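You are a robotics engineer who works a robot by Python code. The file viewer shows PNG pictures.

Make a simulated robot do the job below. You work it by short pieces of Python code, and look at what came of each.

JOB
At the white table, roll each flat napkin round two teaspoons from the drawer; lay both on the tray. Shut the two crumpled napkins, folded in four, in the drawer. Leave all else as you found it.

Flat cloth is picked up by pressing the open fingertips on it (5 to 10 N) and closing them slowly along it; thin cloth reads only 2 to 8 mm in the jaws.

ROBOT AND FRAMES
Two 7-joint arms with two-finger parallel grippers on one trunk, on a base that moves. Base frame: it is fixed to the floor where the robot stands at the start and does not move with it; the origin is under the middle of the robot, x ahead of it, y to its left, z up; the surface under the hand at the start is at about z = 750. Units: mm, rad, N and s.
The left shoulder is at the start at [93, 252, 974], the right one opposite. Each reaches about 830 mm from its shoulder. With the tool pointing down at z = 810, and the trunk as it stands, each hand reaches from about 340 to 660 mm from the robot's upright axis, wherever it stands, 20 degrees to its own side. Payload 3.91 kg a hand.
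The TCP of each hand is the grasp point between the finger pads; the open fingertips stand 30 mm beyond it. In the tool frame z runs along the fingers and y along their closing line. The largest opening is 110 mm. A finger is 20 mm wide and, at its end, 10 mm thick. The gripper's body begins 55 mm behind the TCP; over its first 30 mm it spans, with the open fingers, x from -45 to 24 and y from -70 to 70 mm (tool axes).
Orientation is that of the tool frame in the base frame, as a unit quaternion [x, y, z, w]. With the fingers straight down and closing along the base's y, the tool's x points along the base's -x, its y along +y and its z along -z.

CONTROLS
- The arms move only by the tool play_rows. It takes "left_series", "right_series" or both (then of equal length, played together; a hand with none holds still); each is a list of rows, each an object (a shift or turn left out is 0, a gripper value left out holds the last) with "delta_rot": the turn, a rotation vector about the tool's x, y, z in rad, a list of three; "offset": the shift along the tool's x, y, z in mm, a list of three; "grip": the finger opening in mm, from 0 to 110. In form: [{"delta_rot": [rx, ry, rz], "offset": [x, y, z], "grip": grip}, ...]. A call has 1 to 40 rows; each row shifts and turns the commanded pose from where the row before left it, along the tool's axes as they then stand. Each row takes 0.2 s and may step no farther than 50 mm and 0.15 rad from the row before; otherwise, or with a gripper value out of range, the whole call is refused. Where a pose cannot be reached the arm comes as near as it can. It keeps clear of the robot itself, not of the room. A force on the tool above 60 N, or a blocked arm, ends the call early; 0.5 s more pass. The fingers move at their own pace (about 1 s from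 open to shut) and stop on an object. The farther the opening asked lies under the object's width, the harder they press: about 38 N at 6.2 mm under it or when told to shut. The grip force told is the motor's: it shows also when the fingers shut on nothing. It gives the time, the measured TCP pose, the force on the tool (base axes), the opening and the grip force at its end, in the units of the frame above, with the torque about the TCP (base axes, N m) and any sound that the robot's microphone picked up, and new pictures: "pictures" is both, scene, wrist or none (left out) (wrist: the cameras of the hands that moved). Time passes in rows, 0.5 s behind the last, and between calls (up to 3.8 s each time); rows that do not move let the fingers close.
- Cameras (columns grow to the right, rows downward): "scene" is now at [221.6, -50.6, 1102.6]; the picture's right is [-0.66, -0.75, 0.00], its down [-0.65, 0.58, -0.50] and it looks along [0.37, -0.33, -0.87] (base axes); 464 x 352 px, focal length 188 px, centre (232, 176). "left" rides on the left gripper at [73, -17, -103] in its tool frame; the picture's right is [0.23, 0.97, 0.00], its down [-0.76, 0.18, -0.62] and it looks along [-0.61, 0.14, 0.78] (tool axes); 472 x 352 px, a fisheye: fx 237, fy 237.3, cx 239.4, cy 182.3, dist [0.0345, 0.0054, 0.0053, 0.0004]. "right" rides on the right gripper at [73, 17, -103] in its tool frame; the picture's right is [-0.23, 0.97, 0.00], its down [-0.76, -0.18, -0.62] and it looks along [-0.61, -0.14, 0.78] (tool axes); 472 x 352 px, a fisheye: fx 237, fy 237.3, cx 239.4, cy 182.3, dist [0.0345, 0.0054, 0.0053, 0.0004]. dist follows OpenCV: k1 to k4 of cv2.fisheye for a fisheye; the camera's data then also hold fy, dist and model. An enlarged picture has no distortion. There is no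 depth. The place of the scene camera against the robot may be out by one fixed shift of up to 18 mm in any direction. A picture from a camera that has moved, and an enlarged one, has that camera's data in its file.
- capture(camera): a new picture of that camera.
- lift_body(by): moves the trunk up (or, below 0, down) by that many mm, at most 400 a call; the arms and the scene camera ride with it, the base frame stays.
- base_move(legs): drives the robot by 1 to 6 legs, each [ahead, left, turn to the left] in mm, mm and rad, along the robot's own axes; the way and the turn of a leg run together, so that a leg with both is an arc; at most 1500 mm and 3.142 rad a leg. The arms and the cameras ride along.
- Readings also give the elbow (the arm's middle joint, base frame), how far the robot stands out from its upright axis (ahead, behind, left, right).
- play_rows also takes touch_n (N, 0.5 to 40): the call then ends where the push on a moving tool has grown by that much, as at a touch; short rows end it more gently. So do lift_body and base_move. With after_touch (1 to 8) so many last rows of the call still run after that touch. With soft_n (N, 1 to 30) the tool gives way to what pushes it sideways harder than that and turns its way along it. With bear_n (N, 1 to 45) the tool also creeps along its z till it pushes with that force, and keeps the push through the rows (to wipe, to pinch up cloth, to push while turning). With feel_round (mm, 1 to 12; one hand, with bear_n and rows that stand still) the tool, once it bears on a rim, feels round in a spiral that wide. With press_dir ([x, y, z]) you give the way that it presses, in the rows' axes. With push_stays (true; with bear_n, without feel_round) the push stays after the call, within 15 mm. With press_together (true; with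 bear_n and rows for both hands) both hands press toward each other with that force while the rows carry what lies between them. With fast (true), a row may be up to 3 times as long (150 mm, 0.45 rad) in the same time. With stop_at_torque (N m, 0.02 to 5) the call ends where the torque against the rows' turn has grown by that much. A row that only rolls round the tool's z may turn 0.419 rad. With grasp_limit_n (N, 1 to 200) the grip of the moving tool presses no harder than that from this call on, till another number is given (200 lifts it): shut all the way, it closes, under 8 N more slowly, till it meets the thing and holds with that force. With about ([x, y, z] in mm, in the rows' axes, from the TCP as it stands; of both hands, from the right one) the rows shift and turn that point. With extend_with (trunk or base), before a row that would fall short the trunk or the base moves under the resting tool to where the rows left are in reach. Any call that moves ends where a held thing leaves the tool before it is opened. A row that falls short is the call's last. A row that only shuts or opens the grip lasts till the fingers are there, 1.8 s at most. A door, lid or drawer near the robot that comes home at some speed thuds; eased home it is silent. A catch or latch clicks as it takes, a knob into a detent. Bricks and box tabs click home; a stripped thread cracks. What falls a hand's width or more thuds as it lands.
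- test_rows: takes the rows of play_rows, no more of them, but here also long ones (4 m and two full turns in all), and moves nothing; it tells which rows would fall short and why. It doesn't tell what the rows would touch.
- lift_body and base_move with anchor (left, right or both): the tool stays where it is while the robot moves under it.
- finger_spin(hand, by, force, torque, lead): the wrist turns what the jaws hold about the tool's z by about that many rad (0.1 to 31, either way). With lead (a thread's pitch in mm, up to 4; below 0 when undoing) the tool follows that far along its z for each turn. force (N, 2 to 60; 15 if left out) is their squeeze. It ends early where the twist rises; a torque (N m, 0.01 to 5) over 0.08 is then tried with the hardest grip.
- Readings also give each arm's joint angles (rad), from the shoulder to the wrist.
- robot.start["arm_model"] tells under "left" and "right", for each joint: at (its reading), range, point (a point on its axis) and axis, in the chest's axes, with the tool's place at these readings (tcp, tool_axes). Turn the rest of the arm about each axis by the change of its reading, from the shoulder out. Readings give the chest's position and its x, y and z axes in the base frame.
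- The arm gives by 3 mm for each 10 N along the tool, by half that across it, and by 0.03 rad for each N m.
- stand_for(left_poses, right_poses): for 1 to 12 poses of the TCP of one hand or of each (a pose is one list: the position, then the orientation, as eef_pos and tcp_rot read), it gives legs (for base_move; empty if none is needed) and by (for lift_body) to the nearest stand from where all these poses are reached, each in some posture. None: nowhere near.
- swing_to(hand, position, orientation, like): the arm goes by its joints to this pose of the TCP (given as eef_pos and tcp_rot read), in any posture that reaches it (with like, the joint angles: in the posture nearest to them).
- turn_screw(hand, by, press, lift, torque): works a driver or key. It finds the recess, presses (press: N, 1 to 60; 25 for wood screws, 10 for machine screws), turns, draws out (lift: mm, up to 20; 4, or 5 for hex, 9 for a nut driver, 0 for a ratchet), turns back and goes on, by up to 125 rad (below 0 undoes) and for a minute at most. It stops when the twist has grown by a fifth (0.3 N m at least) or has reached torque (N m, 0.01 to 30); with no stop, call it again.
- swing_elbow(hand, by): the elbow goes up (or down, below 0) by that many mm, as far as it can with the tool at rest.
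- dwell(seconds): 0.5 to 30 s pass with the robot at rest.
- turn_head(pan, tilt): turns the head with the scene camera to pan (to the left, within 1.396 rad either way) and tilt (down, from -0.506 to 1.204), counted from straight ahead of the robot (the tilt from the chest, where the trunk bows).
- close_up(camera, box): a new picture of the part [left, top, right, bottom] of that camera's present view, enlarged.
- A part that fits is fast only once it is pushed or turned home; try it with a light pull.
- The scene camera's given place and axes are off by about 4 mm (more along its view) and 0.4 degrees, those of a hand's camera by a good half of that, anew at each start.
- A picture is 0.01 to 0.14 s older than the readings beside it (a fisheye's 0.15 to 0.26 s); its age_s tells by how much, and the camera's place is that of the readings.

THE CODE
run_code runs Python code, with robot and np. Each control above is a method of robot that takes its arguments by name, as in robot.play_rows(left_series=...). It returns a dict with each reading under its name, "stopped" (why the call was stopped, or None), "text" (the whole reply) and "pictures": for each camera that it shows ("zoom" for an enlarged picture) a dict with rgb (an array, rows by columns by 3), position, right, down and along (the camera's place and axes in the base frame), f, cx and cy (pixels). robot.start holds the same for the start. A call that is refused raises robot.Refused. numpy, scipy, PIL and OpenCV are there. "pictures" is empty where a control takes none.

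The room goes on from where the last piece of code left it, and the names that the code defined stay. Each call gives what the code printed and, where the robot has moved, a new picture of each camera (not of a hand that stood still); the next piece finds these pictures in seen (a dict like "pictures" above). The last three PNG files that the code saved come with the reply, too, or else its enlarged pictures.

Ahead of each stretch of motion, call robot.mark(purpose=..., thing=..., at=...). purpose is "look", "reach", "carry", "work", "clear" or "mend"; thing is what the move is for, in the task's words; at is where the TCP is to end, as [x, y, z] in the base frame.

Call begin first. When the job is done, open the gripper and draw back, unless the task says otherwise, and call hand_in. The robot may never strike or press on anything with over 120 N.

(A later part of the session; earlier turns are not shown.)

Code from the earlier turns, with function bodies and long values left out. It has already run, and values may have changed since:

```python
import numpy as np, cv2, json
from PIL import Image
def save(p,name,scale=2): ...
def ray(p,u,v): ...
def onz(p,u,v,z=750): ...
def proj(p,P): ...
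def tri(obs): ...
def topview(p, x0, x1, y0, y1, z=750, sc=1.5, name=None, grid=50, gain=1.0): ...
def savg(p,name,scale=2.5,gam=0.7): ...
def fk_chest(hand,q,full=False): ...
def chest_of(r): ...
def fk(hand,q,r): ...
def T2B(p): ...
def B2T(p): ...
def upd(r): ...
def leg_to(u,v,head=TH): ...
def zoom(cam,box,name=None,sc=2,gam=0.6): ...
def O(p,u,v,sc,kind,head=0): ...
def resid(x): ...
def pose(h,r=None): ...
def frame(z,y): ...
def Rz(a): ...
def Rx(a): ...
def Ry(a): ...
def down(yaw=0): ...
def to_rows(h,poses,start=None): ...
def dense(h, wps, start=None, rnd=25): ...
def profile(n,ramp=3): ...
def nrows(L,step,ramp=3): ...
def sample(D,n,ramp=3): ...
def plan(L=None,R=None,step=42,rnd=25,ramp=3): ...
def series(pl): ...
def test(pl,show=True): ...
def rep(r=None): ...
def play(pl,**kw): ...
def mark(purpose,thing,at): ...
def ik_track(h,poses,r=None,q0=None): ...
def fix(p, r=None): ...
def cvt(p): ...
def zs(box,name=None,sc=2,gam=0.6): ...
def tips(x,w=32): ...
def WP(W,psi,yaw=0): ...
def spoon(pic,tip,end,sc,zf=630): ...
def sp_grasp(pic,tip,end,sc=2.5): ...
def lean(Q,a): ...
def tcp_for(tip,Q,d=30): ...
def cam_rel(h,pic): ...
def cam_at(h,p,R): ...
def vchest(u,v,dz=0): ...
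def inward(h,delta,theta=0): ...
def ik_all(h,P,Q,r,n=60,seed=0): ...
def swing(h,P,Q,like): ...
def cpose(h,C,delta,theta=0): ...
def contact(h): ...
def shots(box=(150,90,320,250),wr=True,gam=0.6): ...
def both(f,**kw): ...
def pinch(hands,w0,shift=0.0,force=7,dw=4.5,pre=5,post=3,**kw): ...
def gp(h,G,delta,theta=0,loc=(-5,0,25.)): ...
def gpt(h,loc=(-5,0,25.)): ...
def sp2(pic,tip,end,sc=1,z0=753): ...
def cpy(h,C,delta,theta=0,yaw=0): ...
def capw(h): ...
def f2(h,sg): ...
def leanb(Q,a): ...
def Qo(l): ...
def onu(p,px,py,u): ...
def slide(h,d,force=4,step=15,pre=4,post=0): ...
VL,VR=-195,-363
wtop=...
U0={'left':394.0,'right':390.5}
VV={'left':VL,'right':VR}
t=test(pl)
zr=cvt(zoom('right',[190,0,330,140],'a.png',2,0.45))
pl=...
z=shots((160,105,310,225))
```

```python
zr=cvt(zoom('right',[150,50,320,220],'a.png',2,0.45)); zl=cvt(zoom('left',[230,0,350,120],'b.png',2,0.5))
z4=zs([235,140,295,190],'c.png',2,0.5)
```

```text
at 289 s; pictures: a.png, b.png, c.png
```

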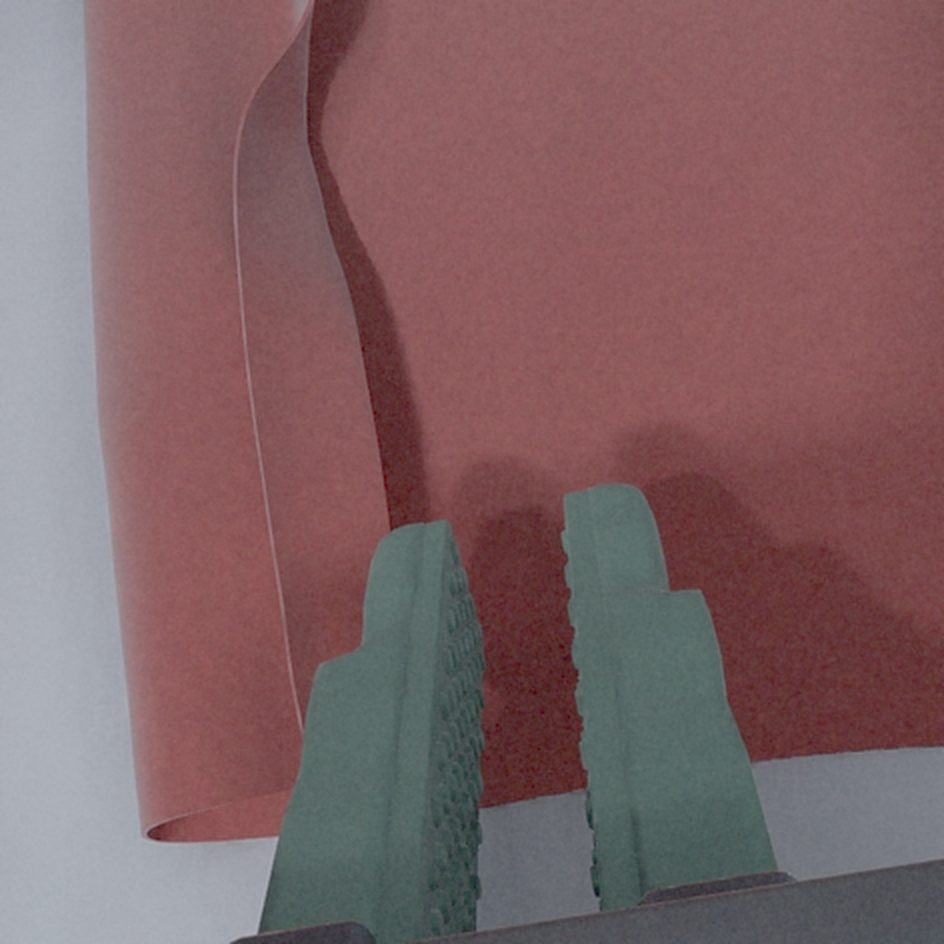

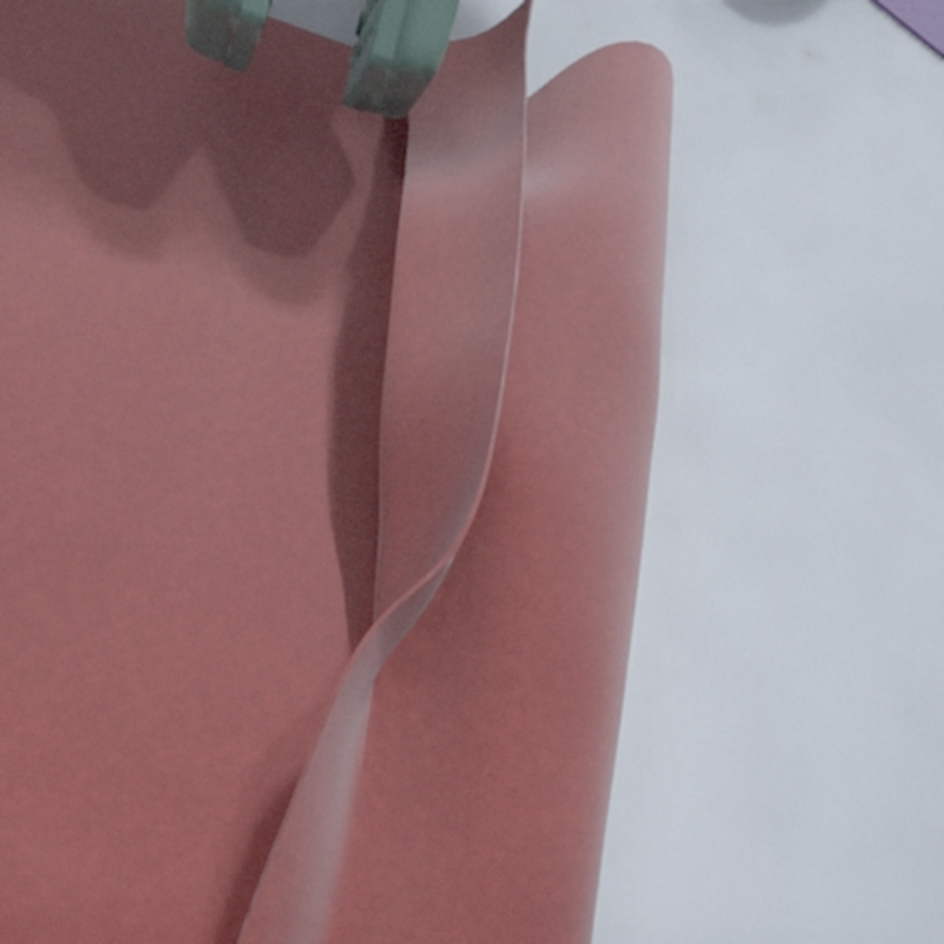

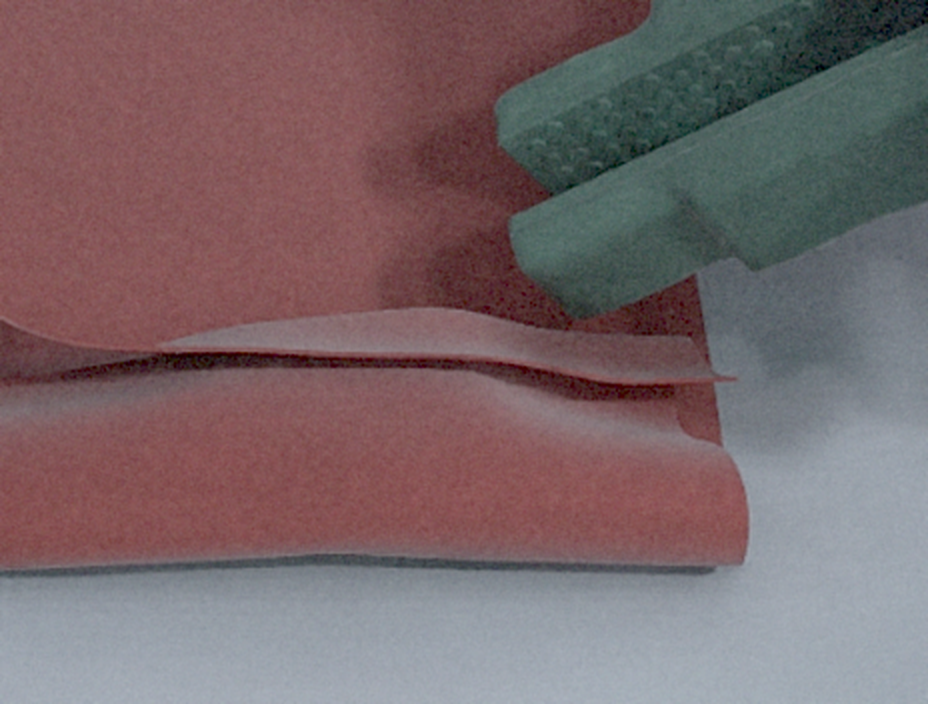

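```python
zr=cvt(zoom('right',[270,0,472,230]))
a=topview(zr,520,660,-480,-240,z=754,sc=3.5,grid=20,gain=2)
b=topview(zr,520,660,-480,-240,z=788,sc=3.5,grid=20,gain=2)
Image.fromarray(np.vstack([a,b])).save('a.png')
zl=cvt(zoom('left',[60,0,260,200]))
topview(zl,460,640,-400,-140,z=754,sc=3.5,name='b.png',grid=20,gain=1.6);
```

```text
at 289 s; pictures: a.png, b.png
```

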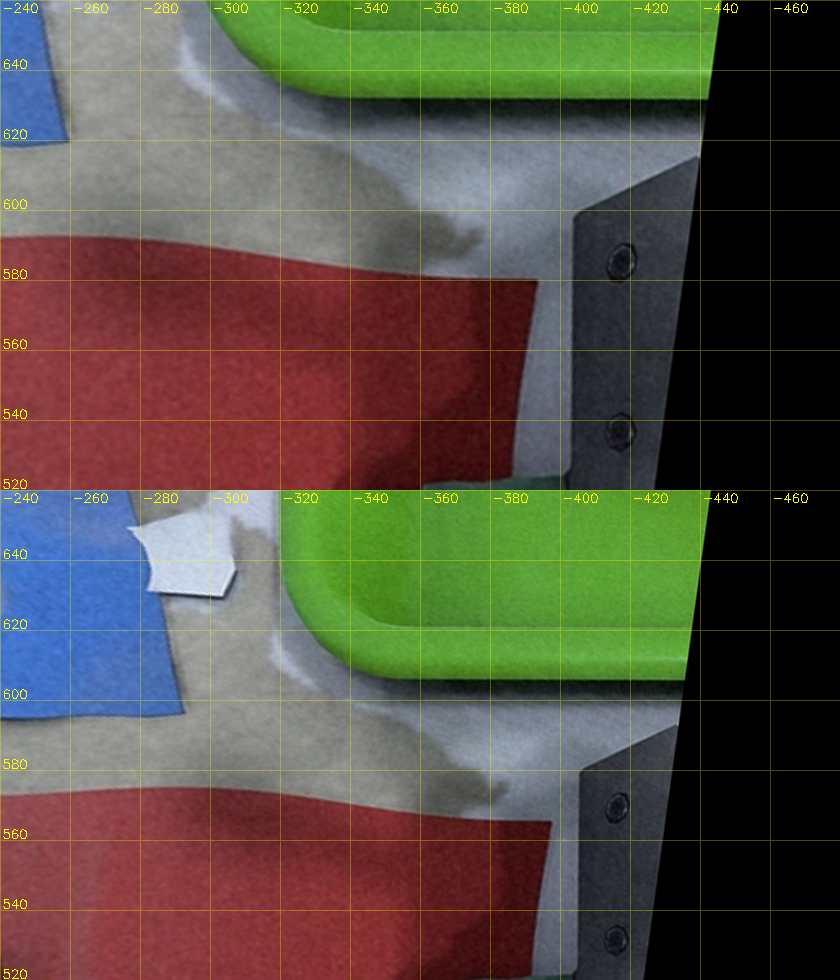

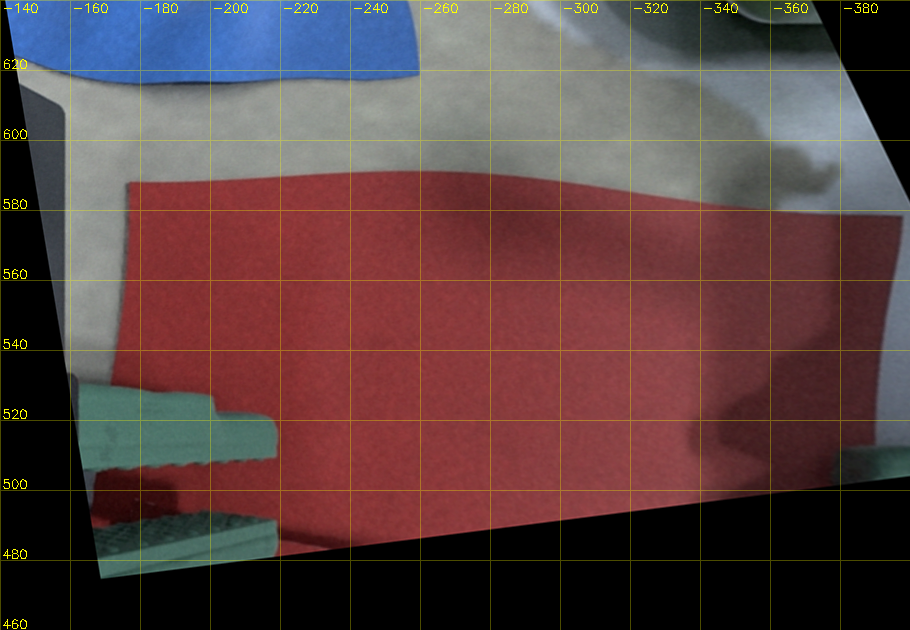

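```python
print(contact('left'),contact('right'))
VL,VR=-201,-368; UL,UR=575.5,567.5
mark('reach','red napkin far hem',cpose('right',(UR,VR,758),50)[0])
pl=plan(L=[(*cpose('left',(512,-196,774),42),24),(*cpose('left',(560,VL,776),48),24),(*cpose('left',(UL,VL,764),50),24)],
        R=[(*cpose('right',(508,-364,774),42),24),(*cpose('right',(552,VR,776),48),24),(*cpose('right',(UR,VR,764),50),24)],step=18,rnd=12)
t=test(pl)
if 'every row' in t['text']:
    play(pl); rep()
    wtop(480,610)
    z=zs([160,105,310,225],'b.png',2,0.6)
```

```text
[ 499.09018004 -195.18720238  760.55448097] [ 495.8857403  -362.95952999  760.47851132]
every row is in reach
t 290.6 stopped None
left [ 575.1 -189.   794. ] z [ 0.   -0.64 -0.77] y [-1. -0. -0.] F [0.2 0.8 0.2] open 23.8 gf 0.0 q [ 1.95  0.62 -1.27  1.52 -1.32  1.17 -0.78] elb [352. 145. 908.]
right [ 567.1 -379.4  793.5] z [ 0.    0.65 -0.76] y [1. 0. 0.] F [-0.2  0.1  0.1] open 23.6 gf 0.0 q [ 2.2   0.69 -1.65  1.56 -1.06  0.97 -0.89] elb [ 347. -718.  966.]
>> left joints allow a turn about the tool's z of: [2.094, -4.538]
>> right joints allow a turn about the tool's z of: [4.538, -2.094]
at 291 s; pictures: scene, right, left, a.png, b.png
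```

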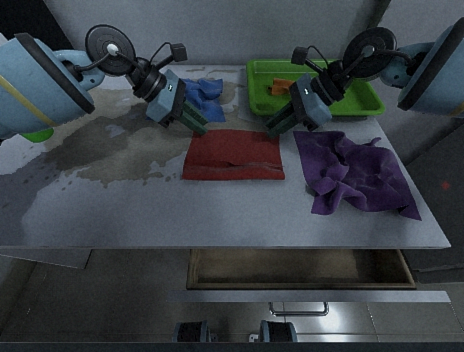

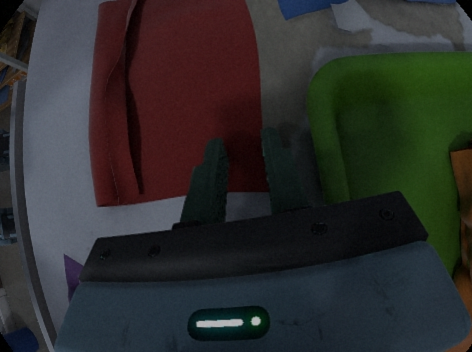

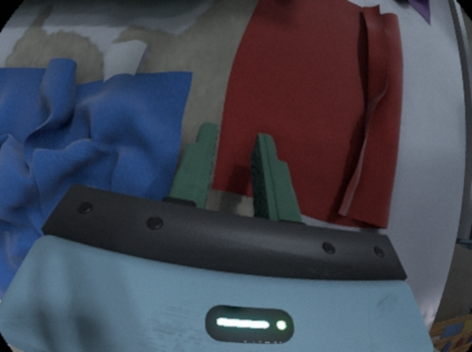

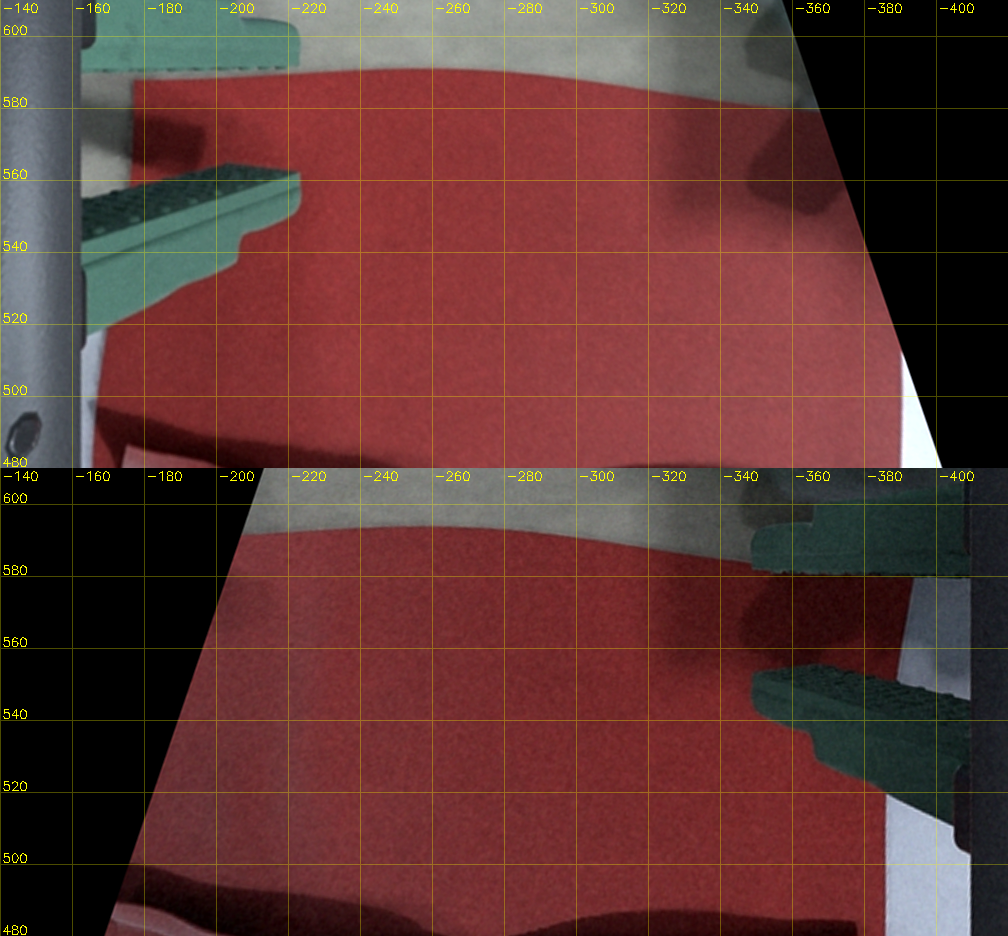

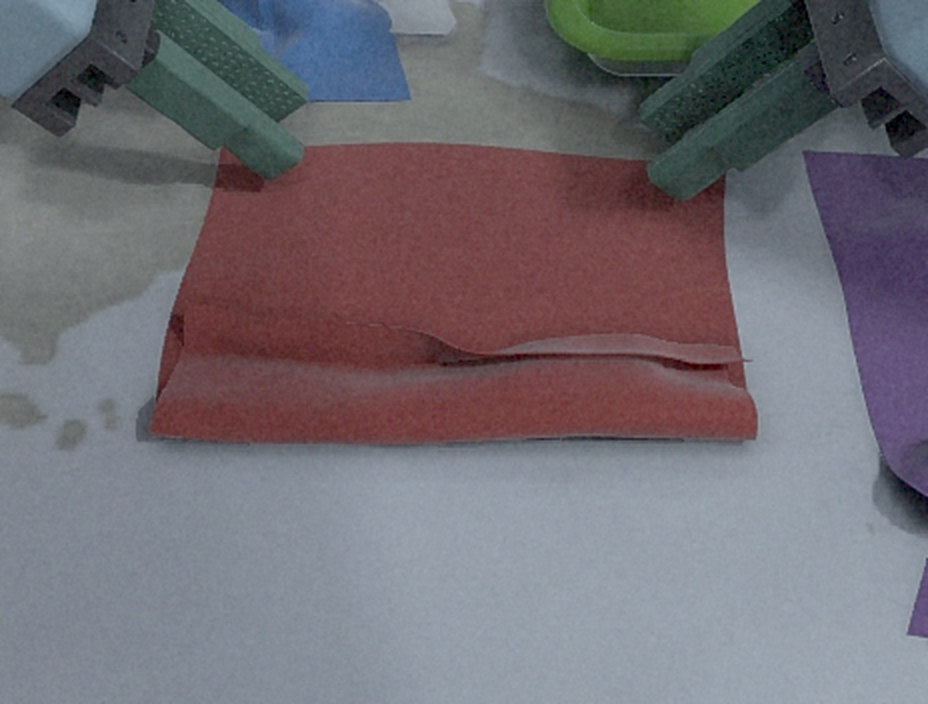

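```python
UL,UR=574.5,566.5
play(plan(L=[(*cpose('left',(UL,VL,758),50),24)],R=[(*cpose('right',(UR,VR,758),50),24)],step=8,ramp=1))
mark('work','red napkin far hem',pose('right')[0]+np.array([-9,0,-4]))
pinch(['left','right'],24,shift=-9,force=5,pre=4,dw=6,post=2); rep()
print(contact('left'),contact('right'))
z=shots((160,100,310,220))
```

```text
t 294.0 stopped None
left [ 565.7 -190.   784.2] z [ 0.   -0.65 -0.76] y [-1. -0. -0.] F [ 0.7 -1.1  4.8] open 1.8 gf 16.0 q [ 1.93  0.64 -1.28  1.56 -1.34  1.15 -0.77] elb [347. 149. 901.]
right [ 558.2 -379.6  783.7] z [ 0.    0.65 -0.76] y [ 1. -0.  0.] F [-0.5  1.9  6.7] open 2.0 gf 15.8 q [ 2.18  0.7  -1.65  1.6  -1.08  0.95 -0.87] elb [ 344. -722.  961.]
>> left joints allow a turn about the tool's z of: [2.269, -4.538]
>> right joints allow a turn about the tool's z of: [4.538, -2.094]
[ 565.74533354 -201.78149339  754.86022021] [ 558.29200349 -367.86270203  754.34788924]
at 294 s; pictures: scene, right, left, a.png, b.png
```

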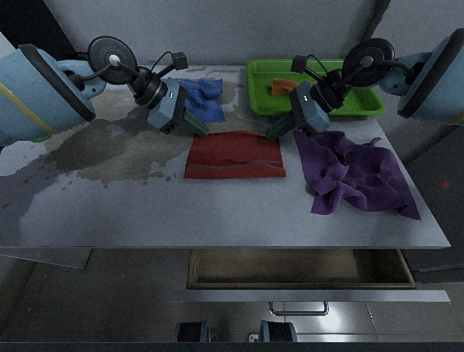

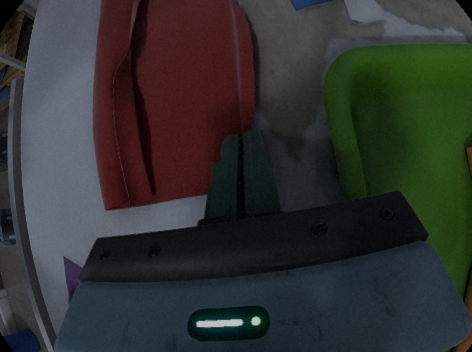

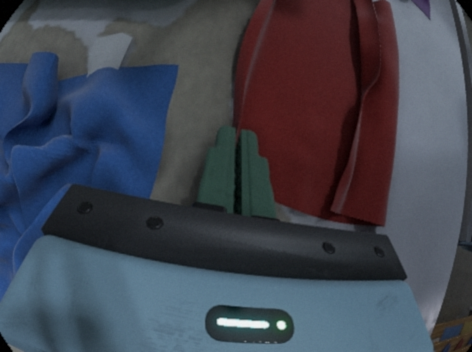

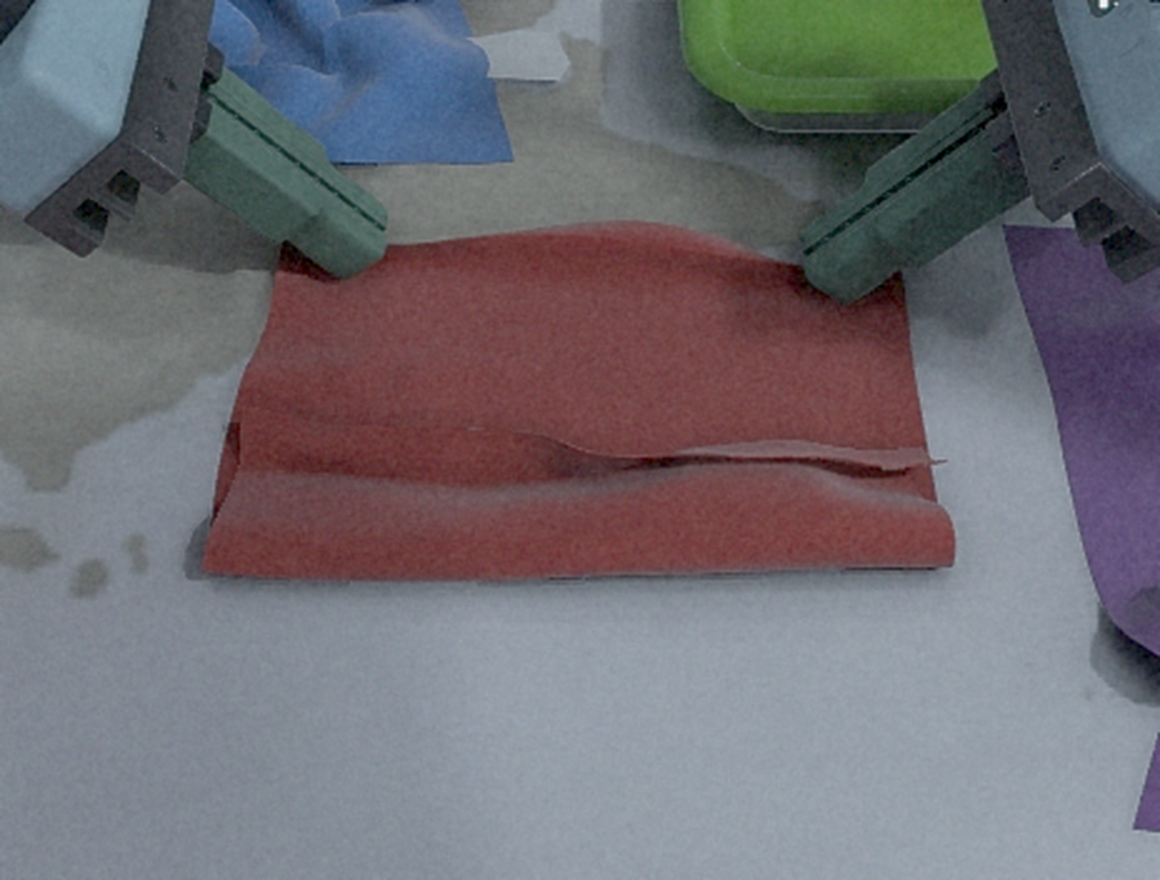

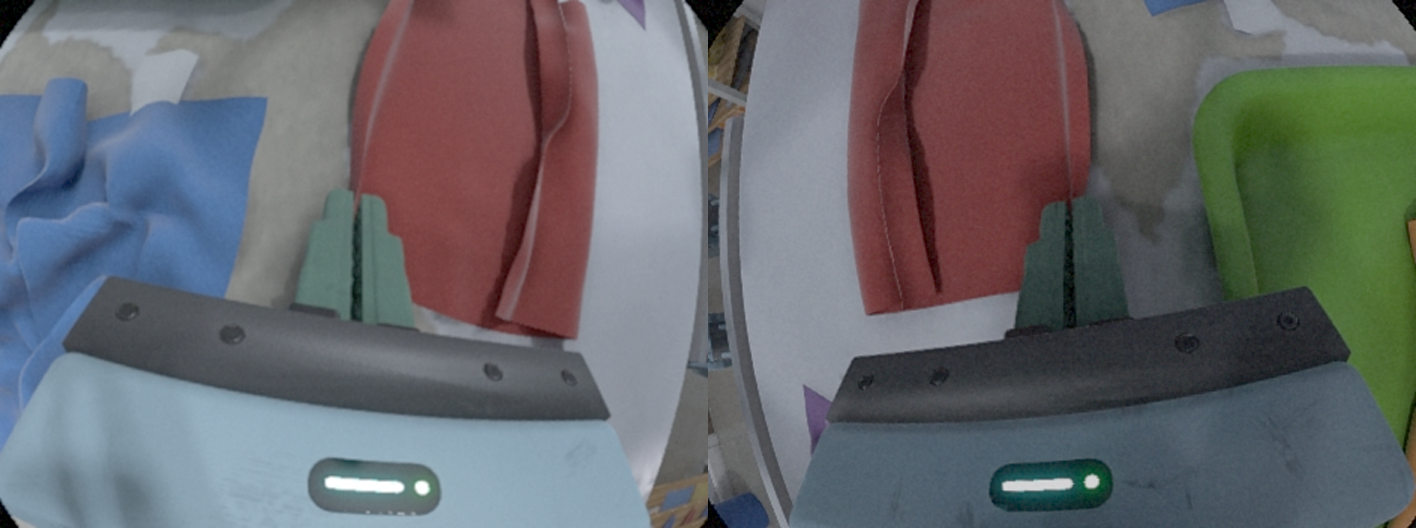

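```python
UW=484
RAD={'left':80,'right':73}
def arcpts(h):
    r=RAD[h]; out=[]
    for a,th,de in ((16,-3,50),(42,-9,48),(70,-15,46),(98,-19,44),(125,-20,42)):
        rr=r*(1.0 if a<100 else 0.95)
        out.append((*cpose(h,(UW+rr*np.cos(np.radians(a)),VV[h],754+rr*np.sin(np.radians(a))),de,th),None))
    out.append((*cpose(h,(UW-(r-17),VV[h],786),42,-20),None))
    return out
VV={'left':-201.5,'right':-368}
mark('work','red napkin',arcpts('right')[-1][0])
pl=both(lambda h,sg:arcpts(h),step=18,rnd=14)
t=test(pl); print(len(pl['left']))
if 'every row' in t['text']:
    play(pl); rep(); print(contact('left'),contact('right'))
    z=shots((160,115,310,235))
```

```text
every row is in reach
15
t 297.6 stopped None
left [ 411.5 -185.1  808.8] z [ 0.23 -0.74 -0.63] y [-0.94 -0.   -0.34] F [-0.1 -0.9  0.1] open 1.8 gf 16.0 q [ 1.79  1.02 -1.26  2.36 -1.81  0.8  -0.41] elb [258. 242. 900.]
right [ 418.5 -383.6  809.2] z [ 0.22  0.74 -0.64] y [0.94 0.   0.34] F [-0.3  1.4 -0.3] open 1.8 gf 16.1 q [ 2.23  1.06 -1.75  2.33 -1.68  0.56 -0.46] elb [ 258. -806.  971.]
>> left joints allow a turn about the tool's z of: [2.618, -3.491]
>> right joints allow a turn about the tool's z of: [3.491, -2.967]
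[ 420.85760649 -200.56827311  782.85723902] [ 427.76415682 -368.22835417  783.17561762]
at 298 s; pictures: scene, right, left, a.png, b.png
```

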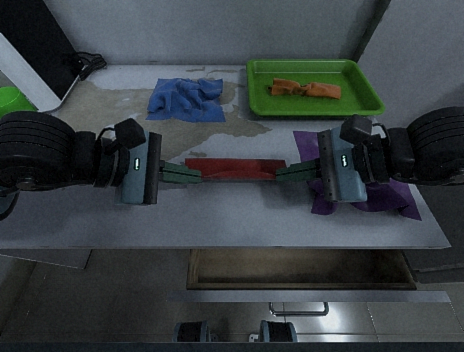

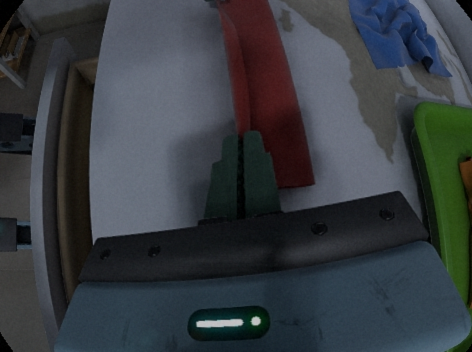

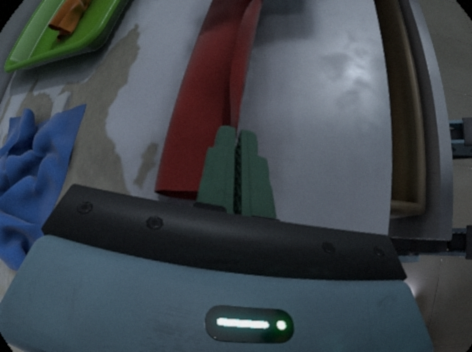

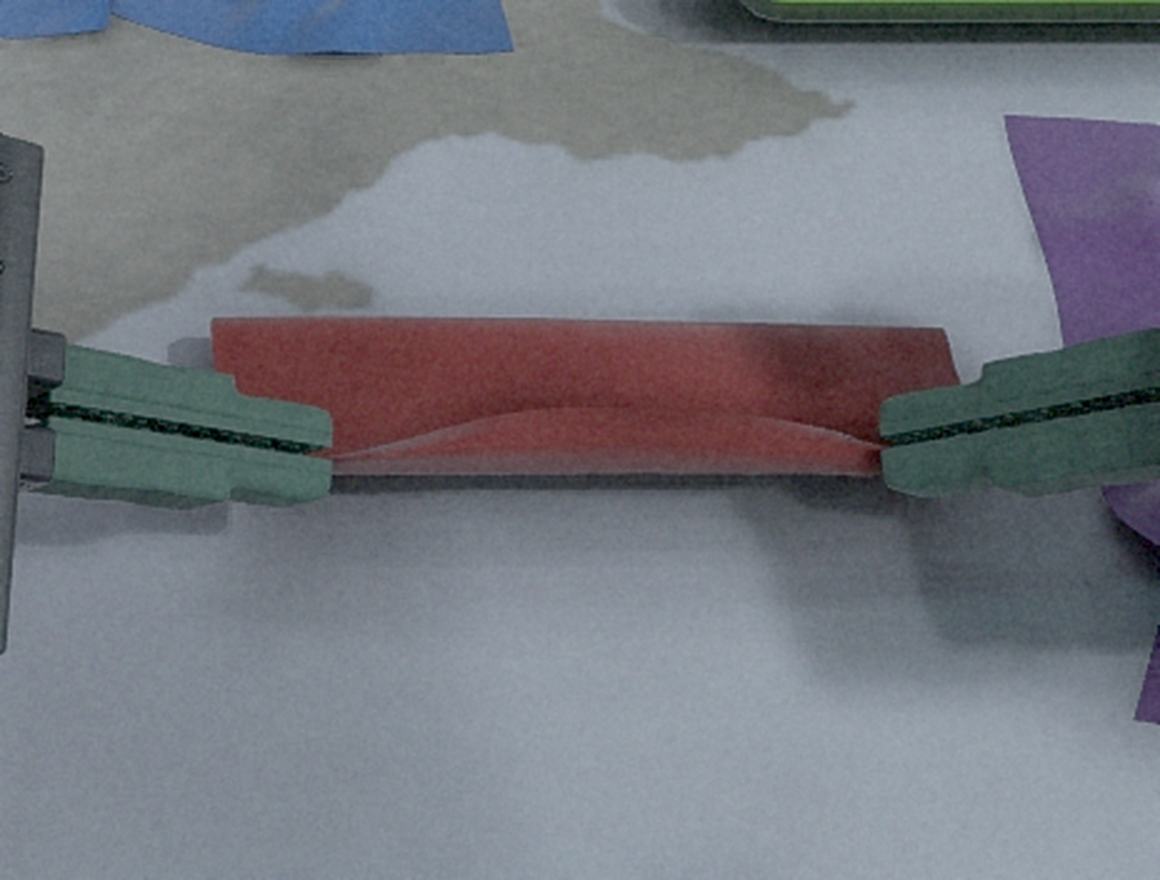

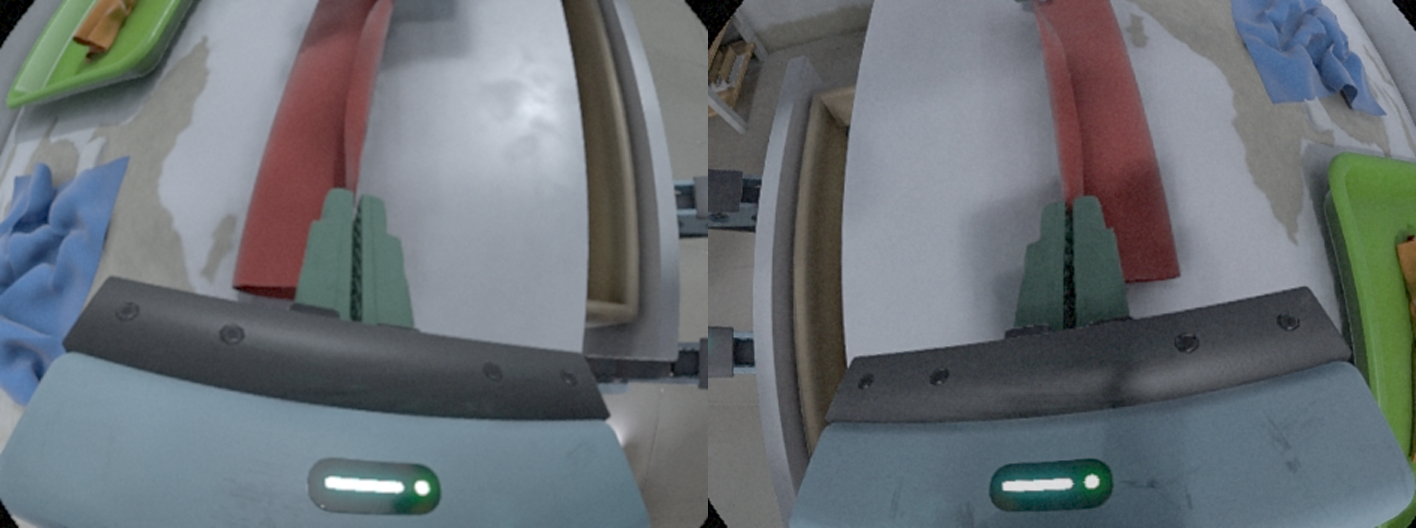

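```python
wtop(390,520,z=763)
print(onz(z,212/2.5,319/2.5,770),onz(z,945/2.5,329/2.5,770))
zl=cvt(zoom('left',[140,150,230,220],'b.png',2,0.45)); zr=cvt(zoom('right',[250,140,340,210],'c.png',2,0.45))
```

```text
[ 485.79464519 -170.49408683  770.        ] [ 481.21071582 -387.24528292  770.        ]
at 298 s; pictures: a.png, b.png, c.png
```

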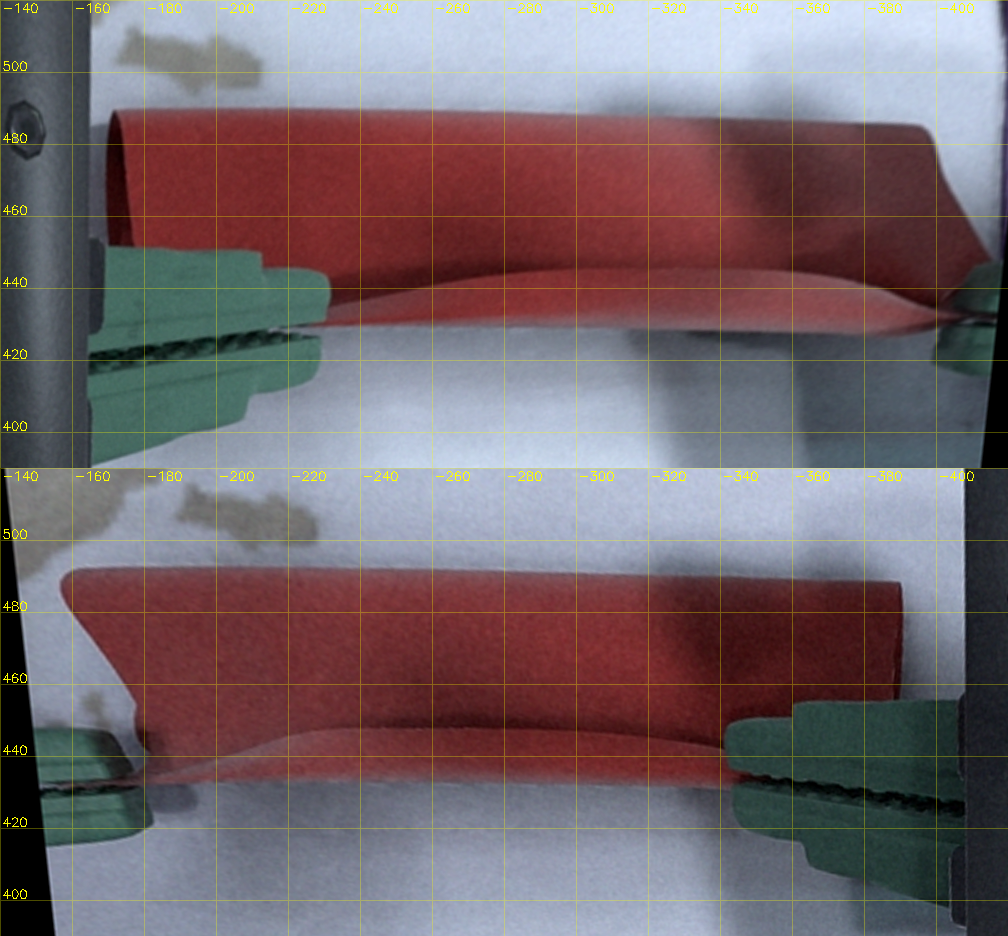

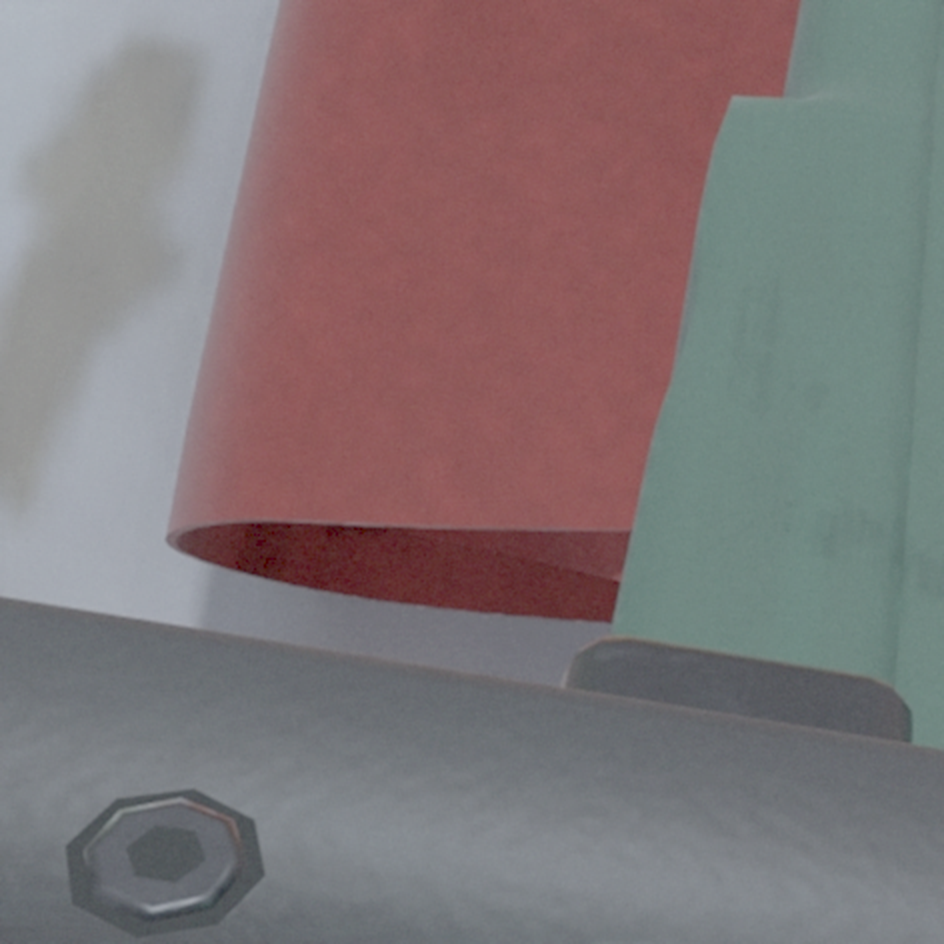

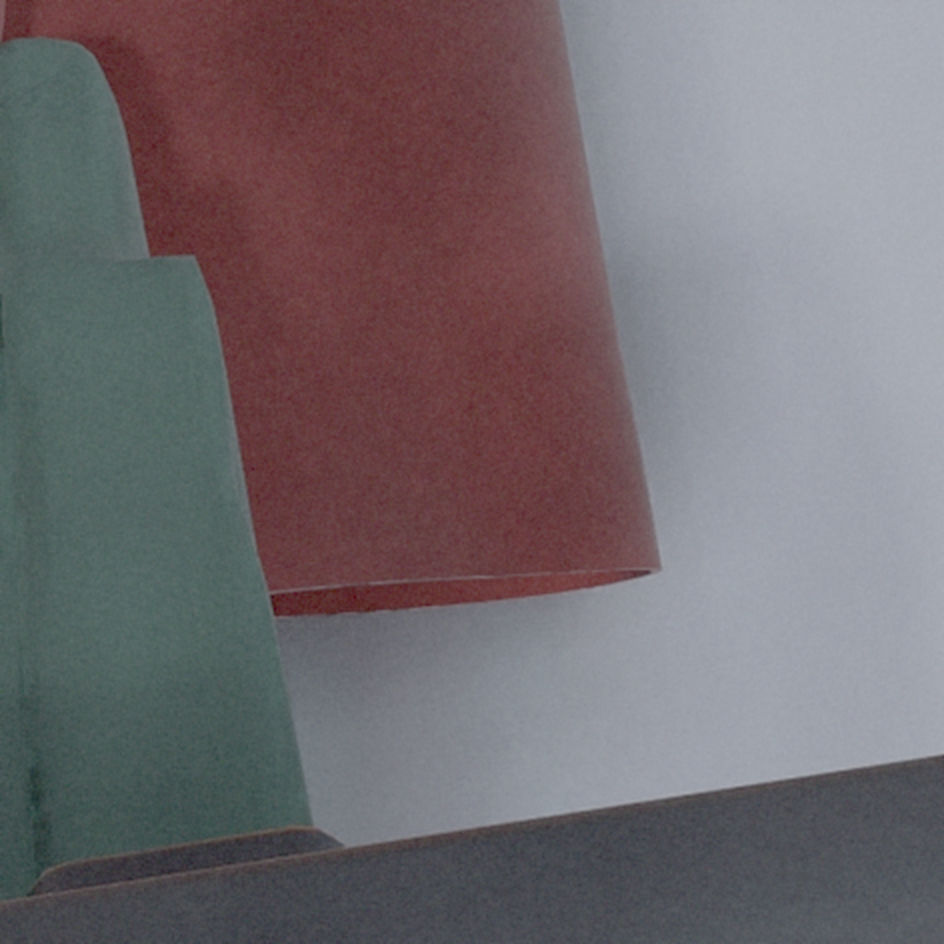

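```python
UE={'left':406.0,'right':413.0}
pl=both(lambda h,sg:[(*cpose(h,(UE[h]+3,VV[h],776),42,-16),None),(*cpose(h,(UE[h],VV[h],762),42,-6),None)],step=9,rnd=6,ramp=2)
assert 'every row' in test(pl)['text']
play(pl)
mark('clear','red napkin',cpose('right',(UE['right']-32,VV['right'],775),42,0)[0])
upd(robot.play_rows(left_series=[{'grip':14.0}],right_series=[{'grip':14.0}]))
pl=both(lambda h,sg:[(*cpose(h,(UE[h]-6,VV[h],758),42,0),14),(*cpose(h,(UE[h]-30,VV[h],757.5),42,0),14),(*cpose(h,(UE[h]-33,VV[h],775),43,0),14)],step=9,rnd=5,ramp=2)
assert 'every row' in test(pl)['text']
play(pl); rep(); print(contact('left'),contact('right'))
z=shots((160,115,310,235))
```

```text
every row is in reach
every row is in reach
t 303.5 stopped None
left [ 372.3 -185.7  802.6] z [ 0.01 -0.73 -0.68] y [-1.   -0.01 -0.  ] F [ 0.   0.4 -0.2] open 13.8 gf 0.0 q [ 1.81  1.01 -1.27  2.35 -1.52  0.9  -0.34] elb [262. 240. 902.]
right [ 379.5 -383.   802.8] z [-0.    0.73 -0.69] y [ 1.  0. -0.] F [-0.3  0.4 -0.1] open 14.0 gf 0.1 q [ 2.24  1.05 -1.74  2.32 -1.32  0.69 -0.48] elb [ 262. -803.  973.]
>> left joints allow a turn about the tool's z of: [2.618, -3.316]
>> right joints allow a turn about the tool's z of: [4.189, -2.443]
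[ 372.47479872 -200.75398241  774.79769346] [ 379.4584922  -367.99980639  774.94269629]
at 304 s; pictures: scene, right, left, a.png, b.png
```

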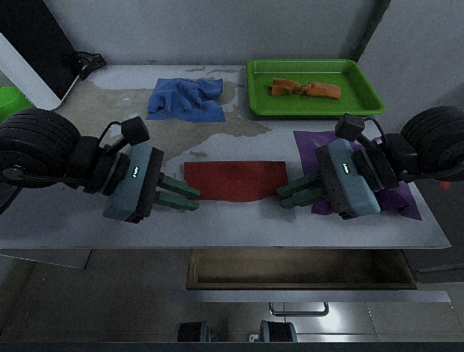

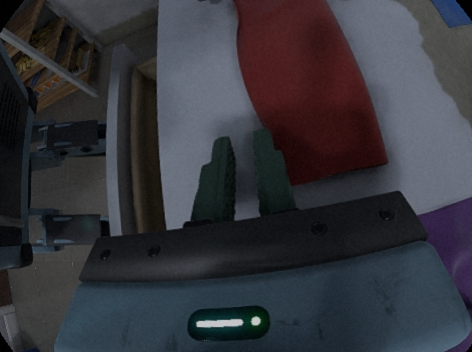

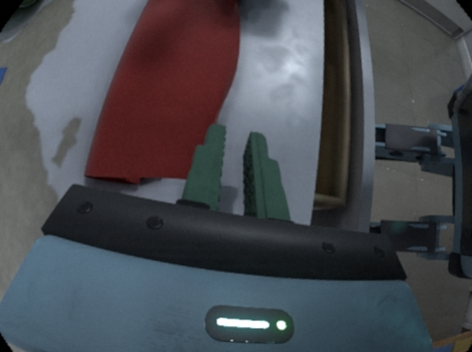

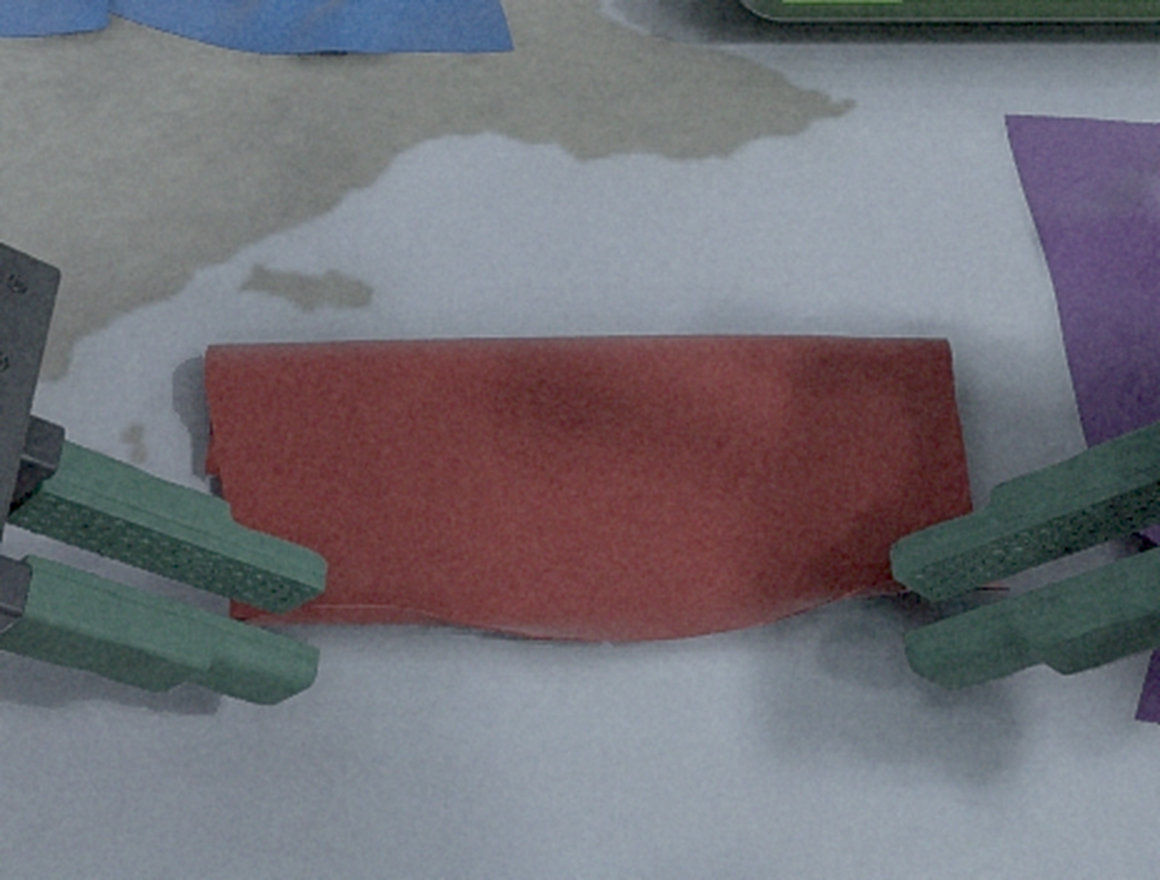

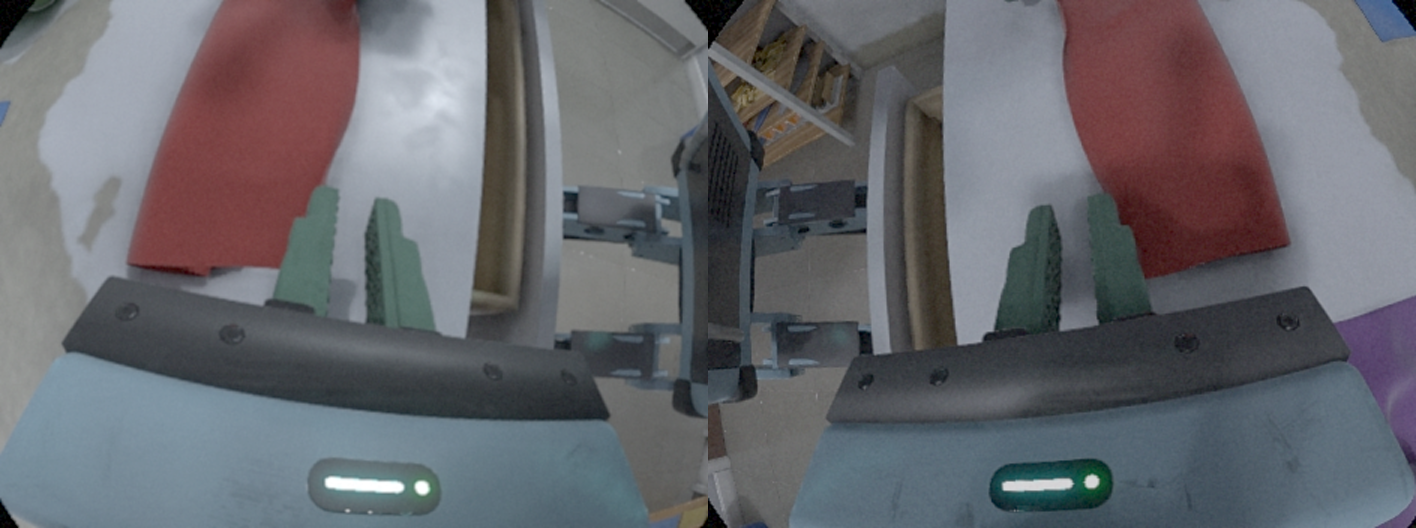

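```python
wtop(375,505,z=762)
# reach check for the two-hand lay in the tray
for u,zc,th in ((700,805,-20),(660,760,-15)):
    t=robot.test_rows(**series(plan(L=[(*cpose('left',(u,-392,zc),55,th),None)],R=[(*cpose('right',(u,-572,zc),55,th),None)],step=45)))
    print(u,t['text'])
z=zs([230,30,400,150],'b.png',2,0.55)
topview(z,580,900,-680,-300,z=757,sc=2.6,name='c.png',grid=20,gain=2);
```

```text
700 every row is in reach
660 every row is in reach
at 304 s; pictures: scene, a.png, b.png, c.png
```

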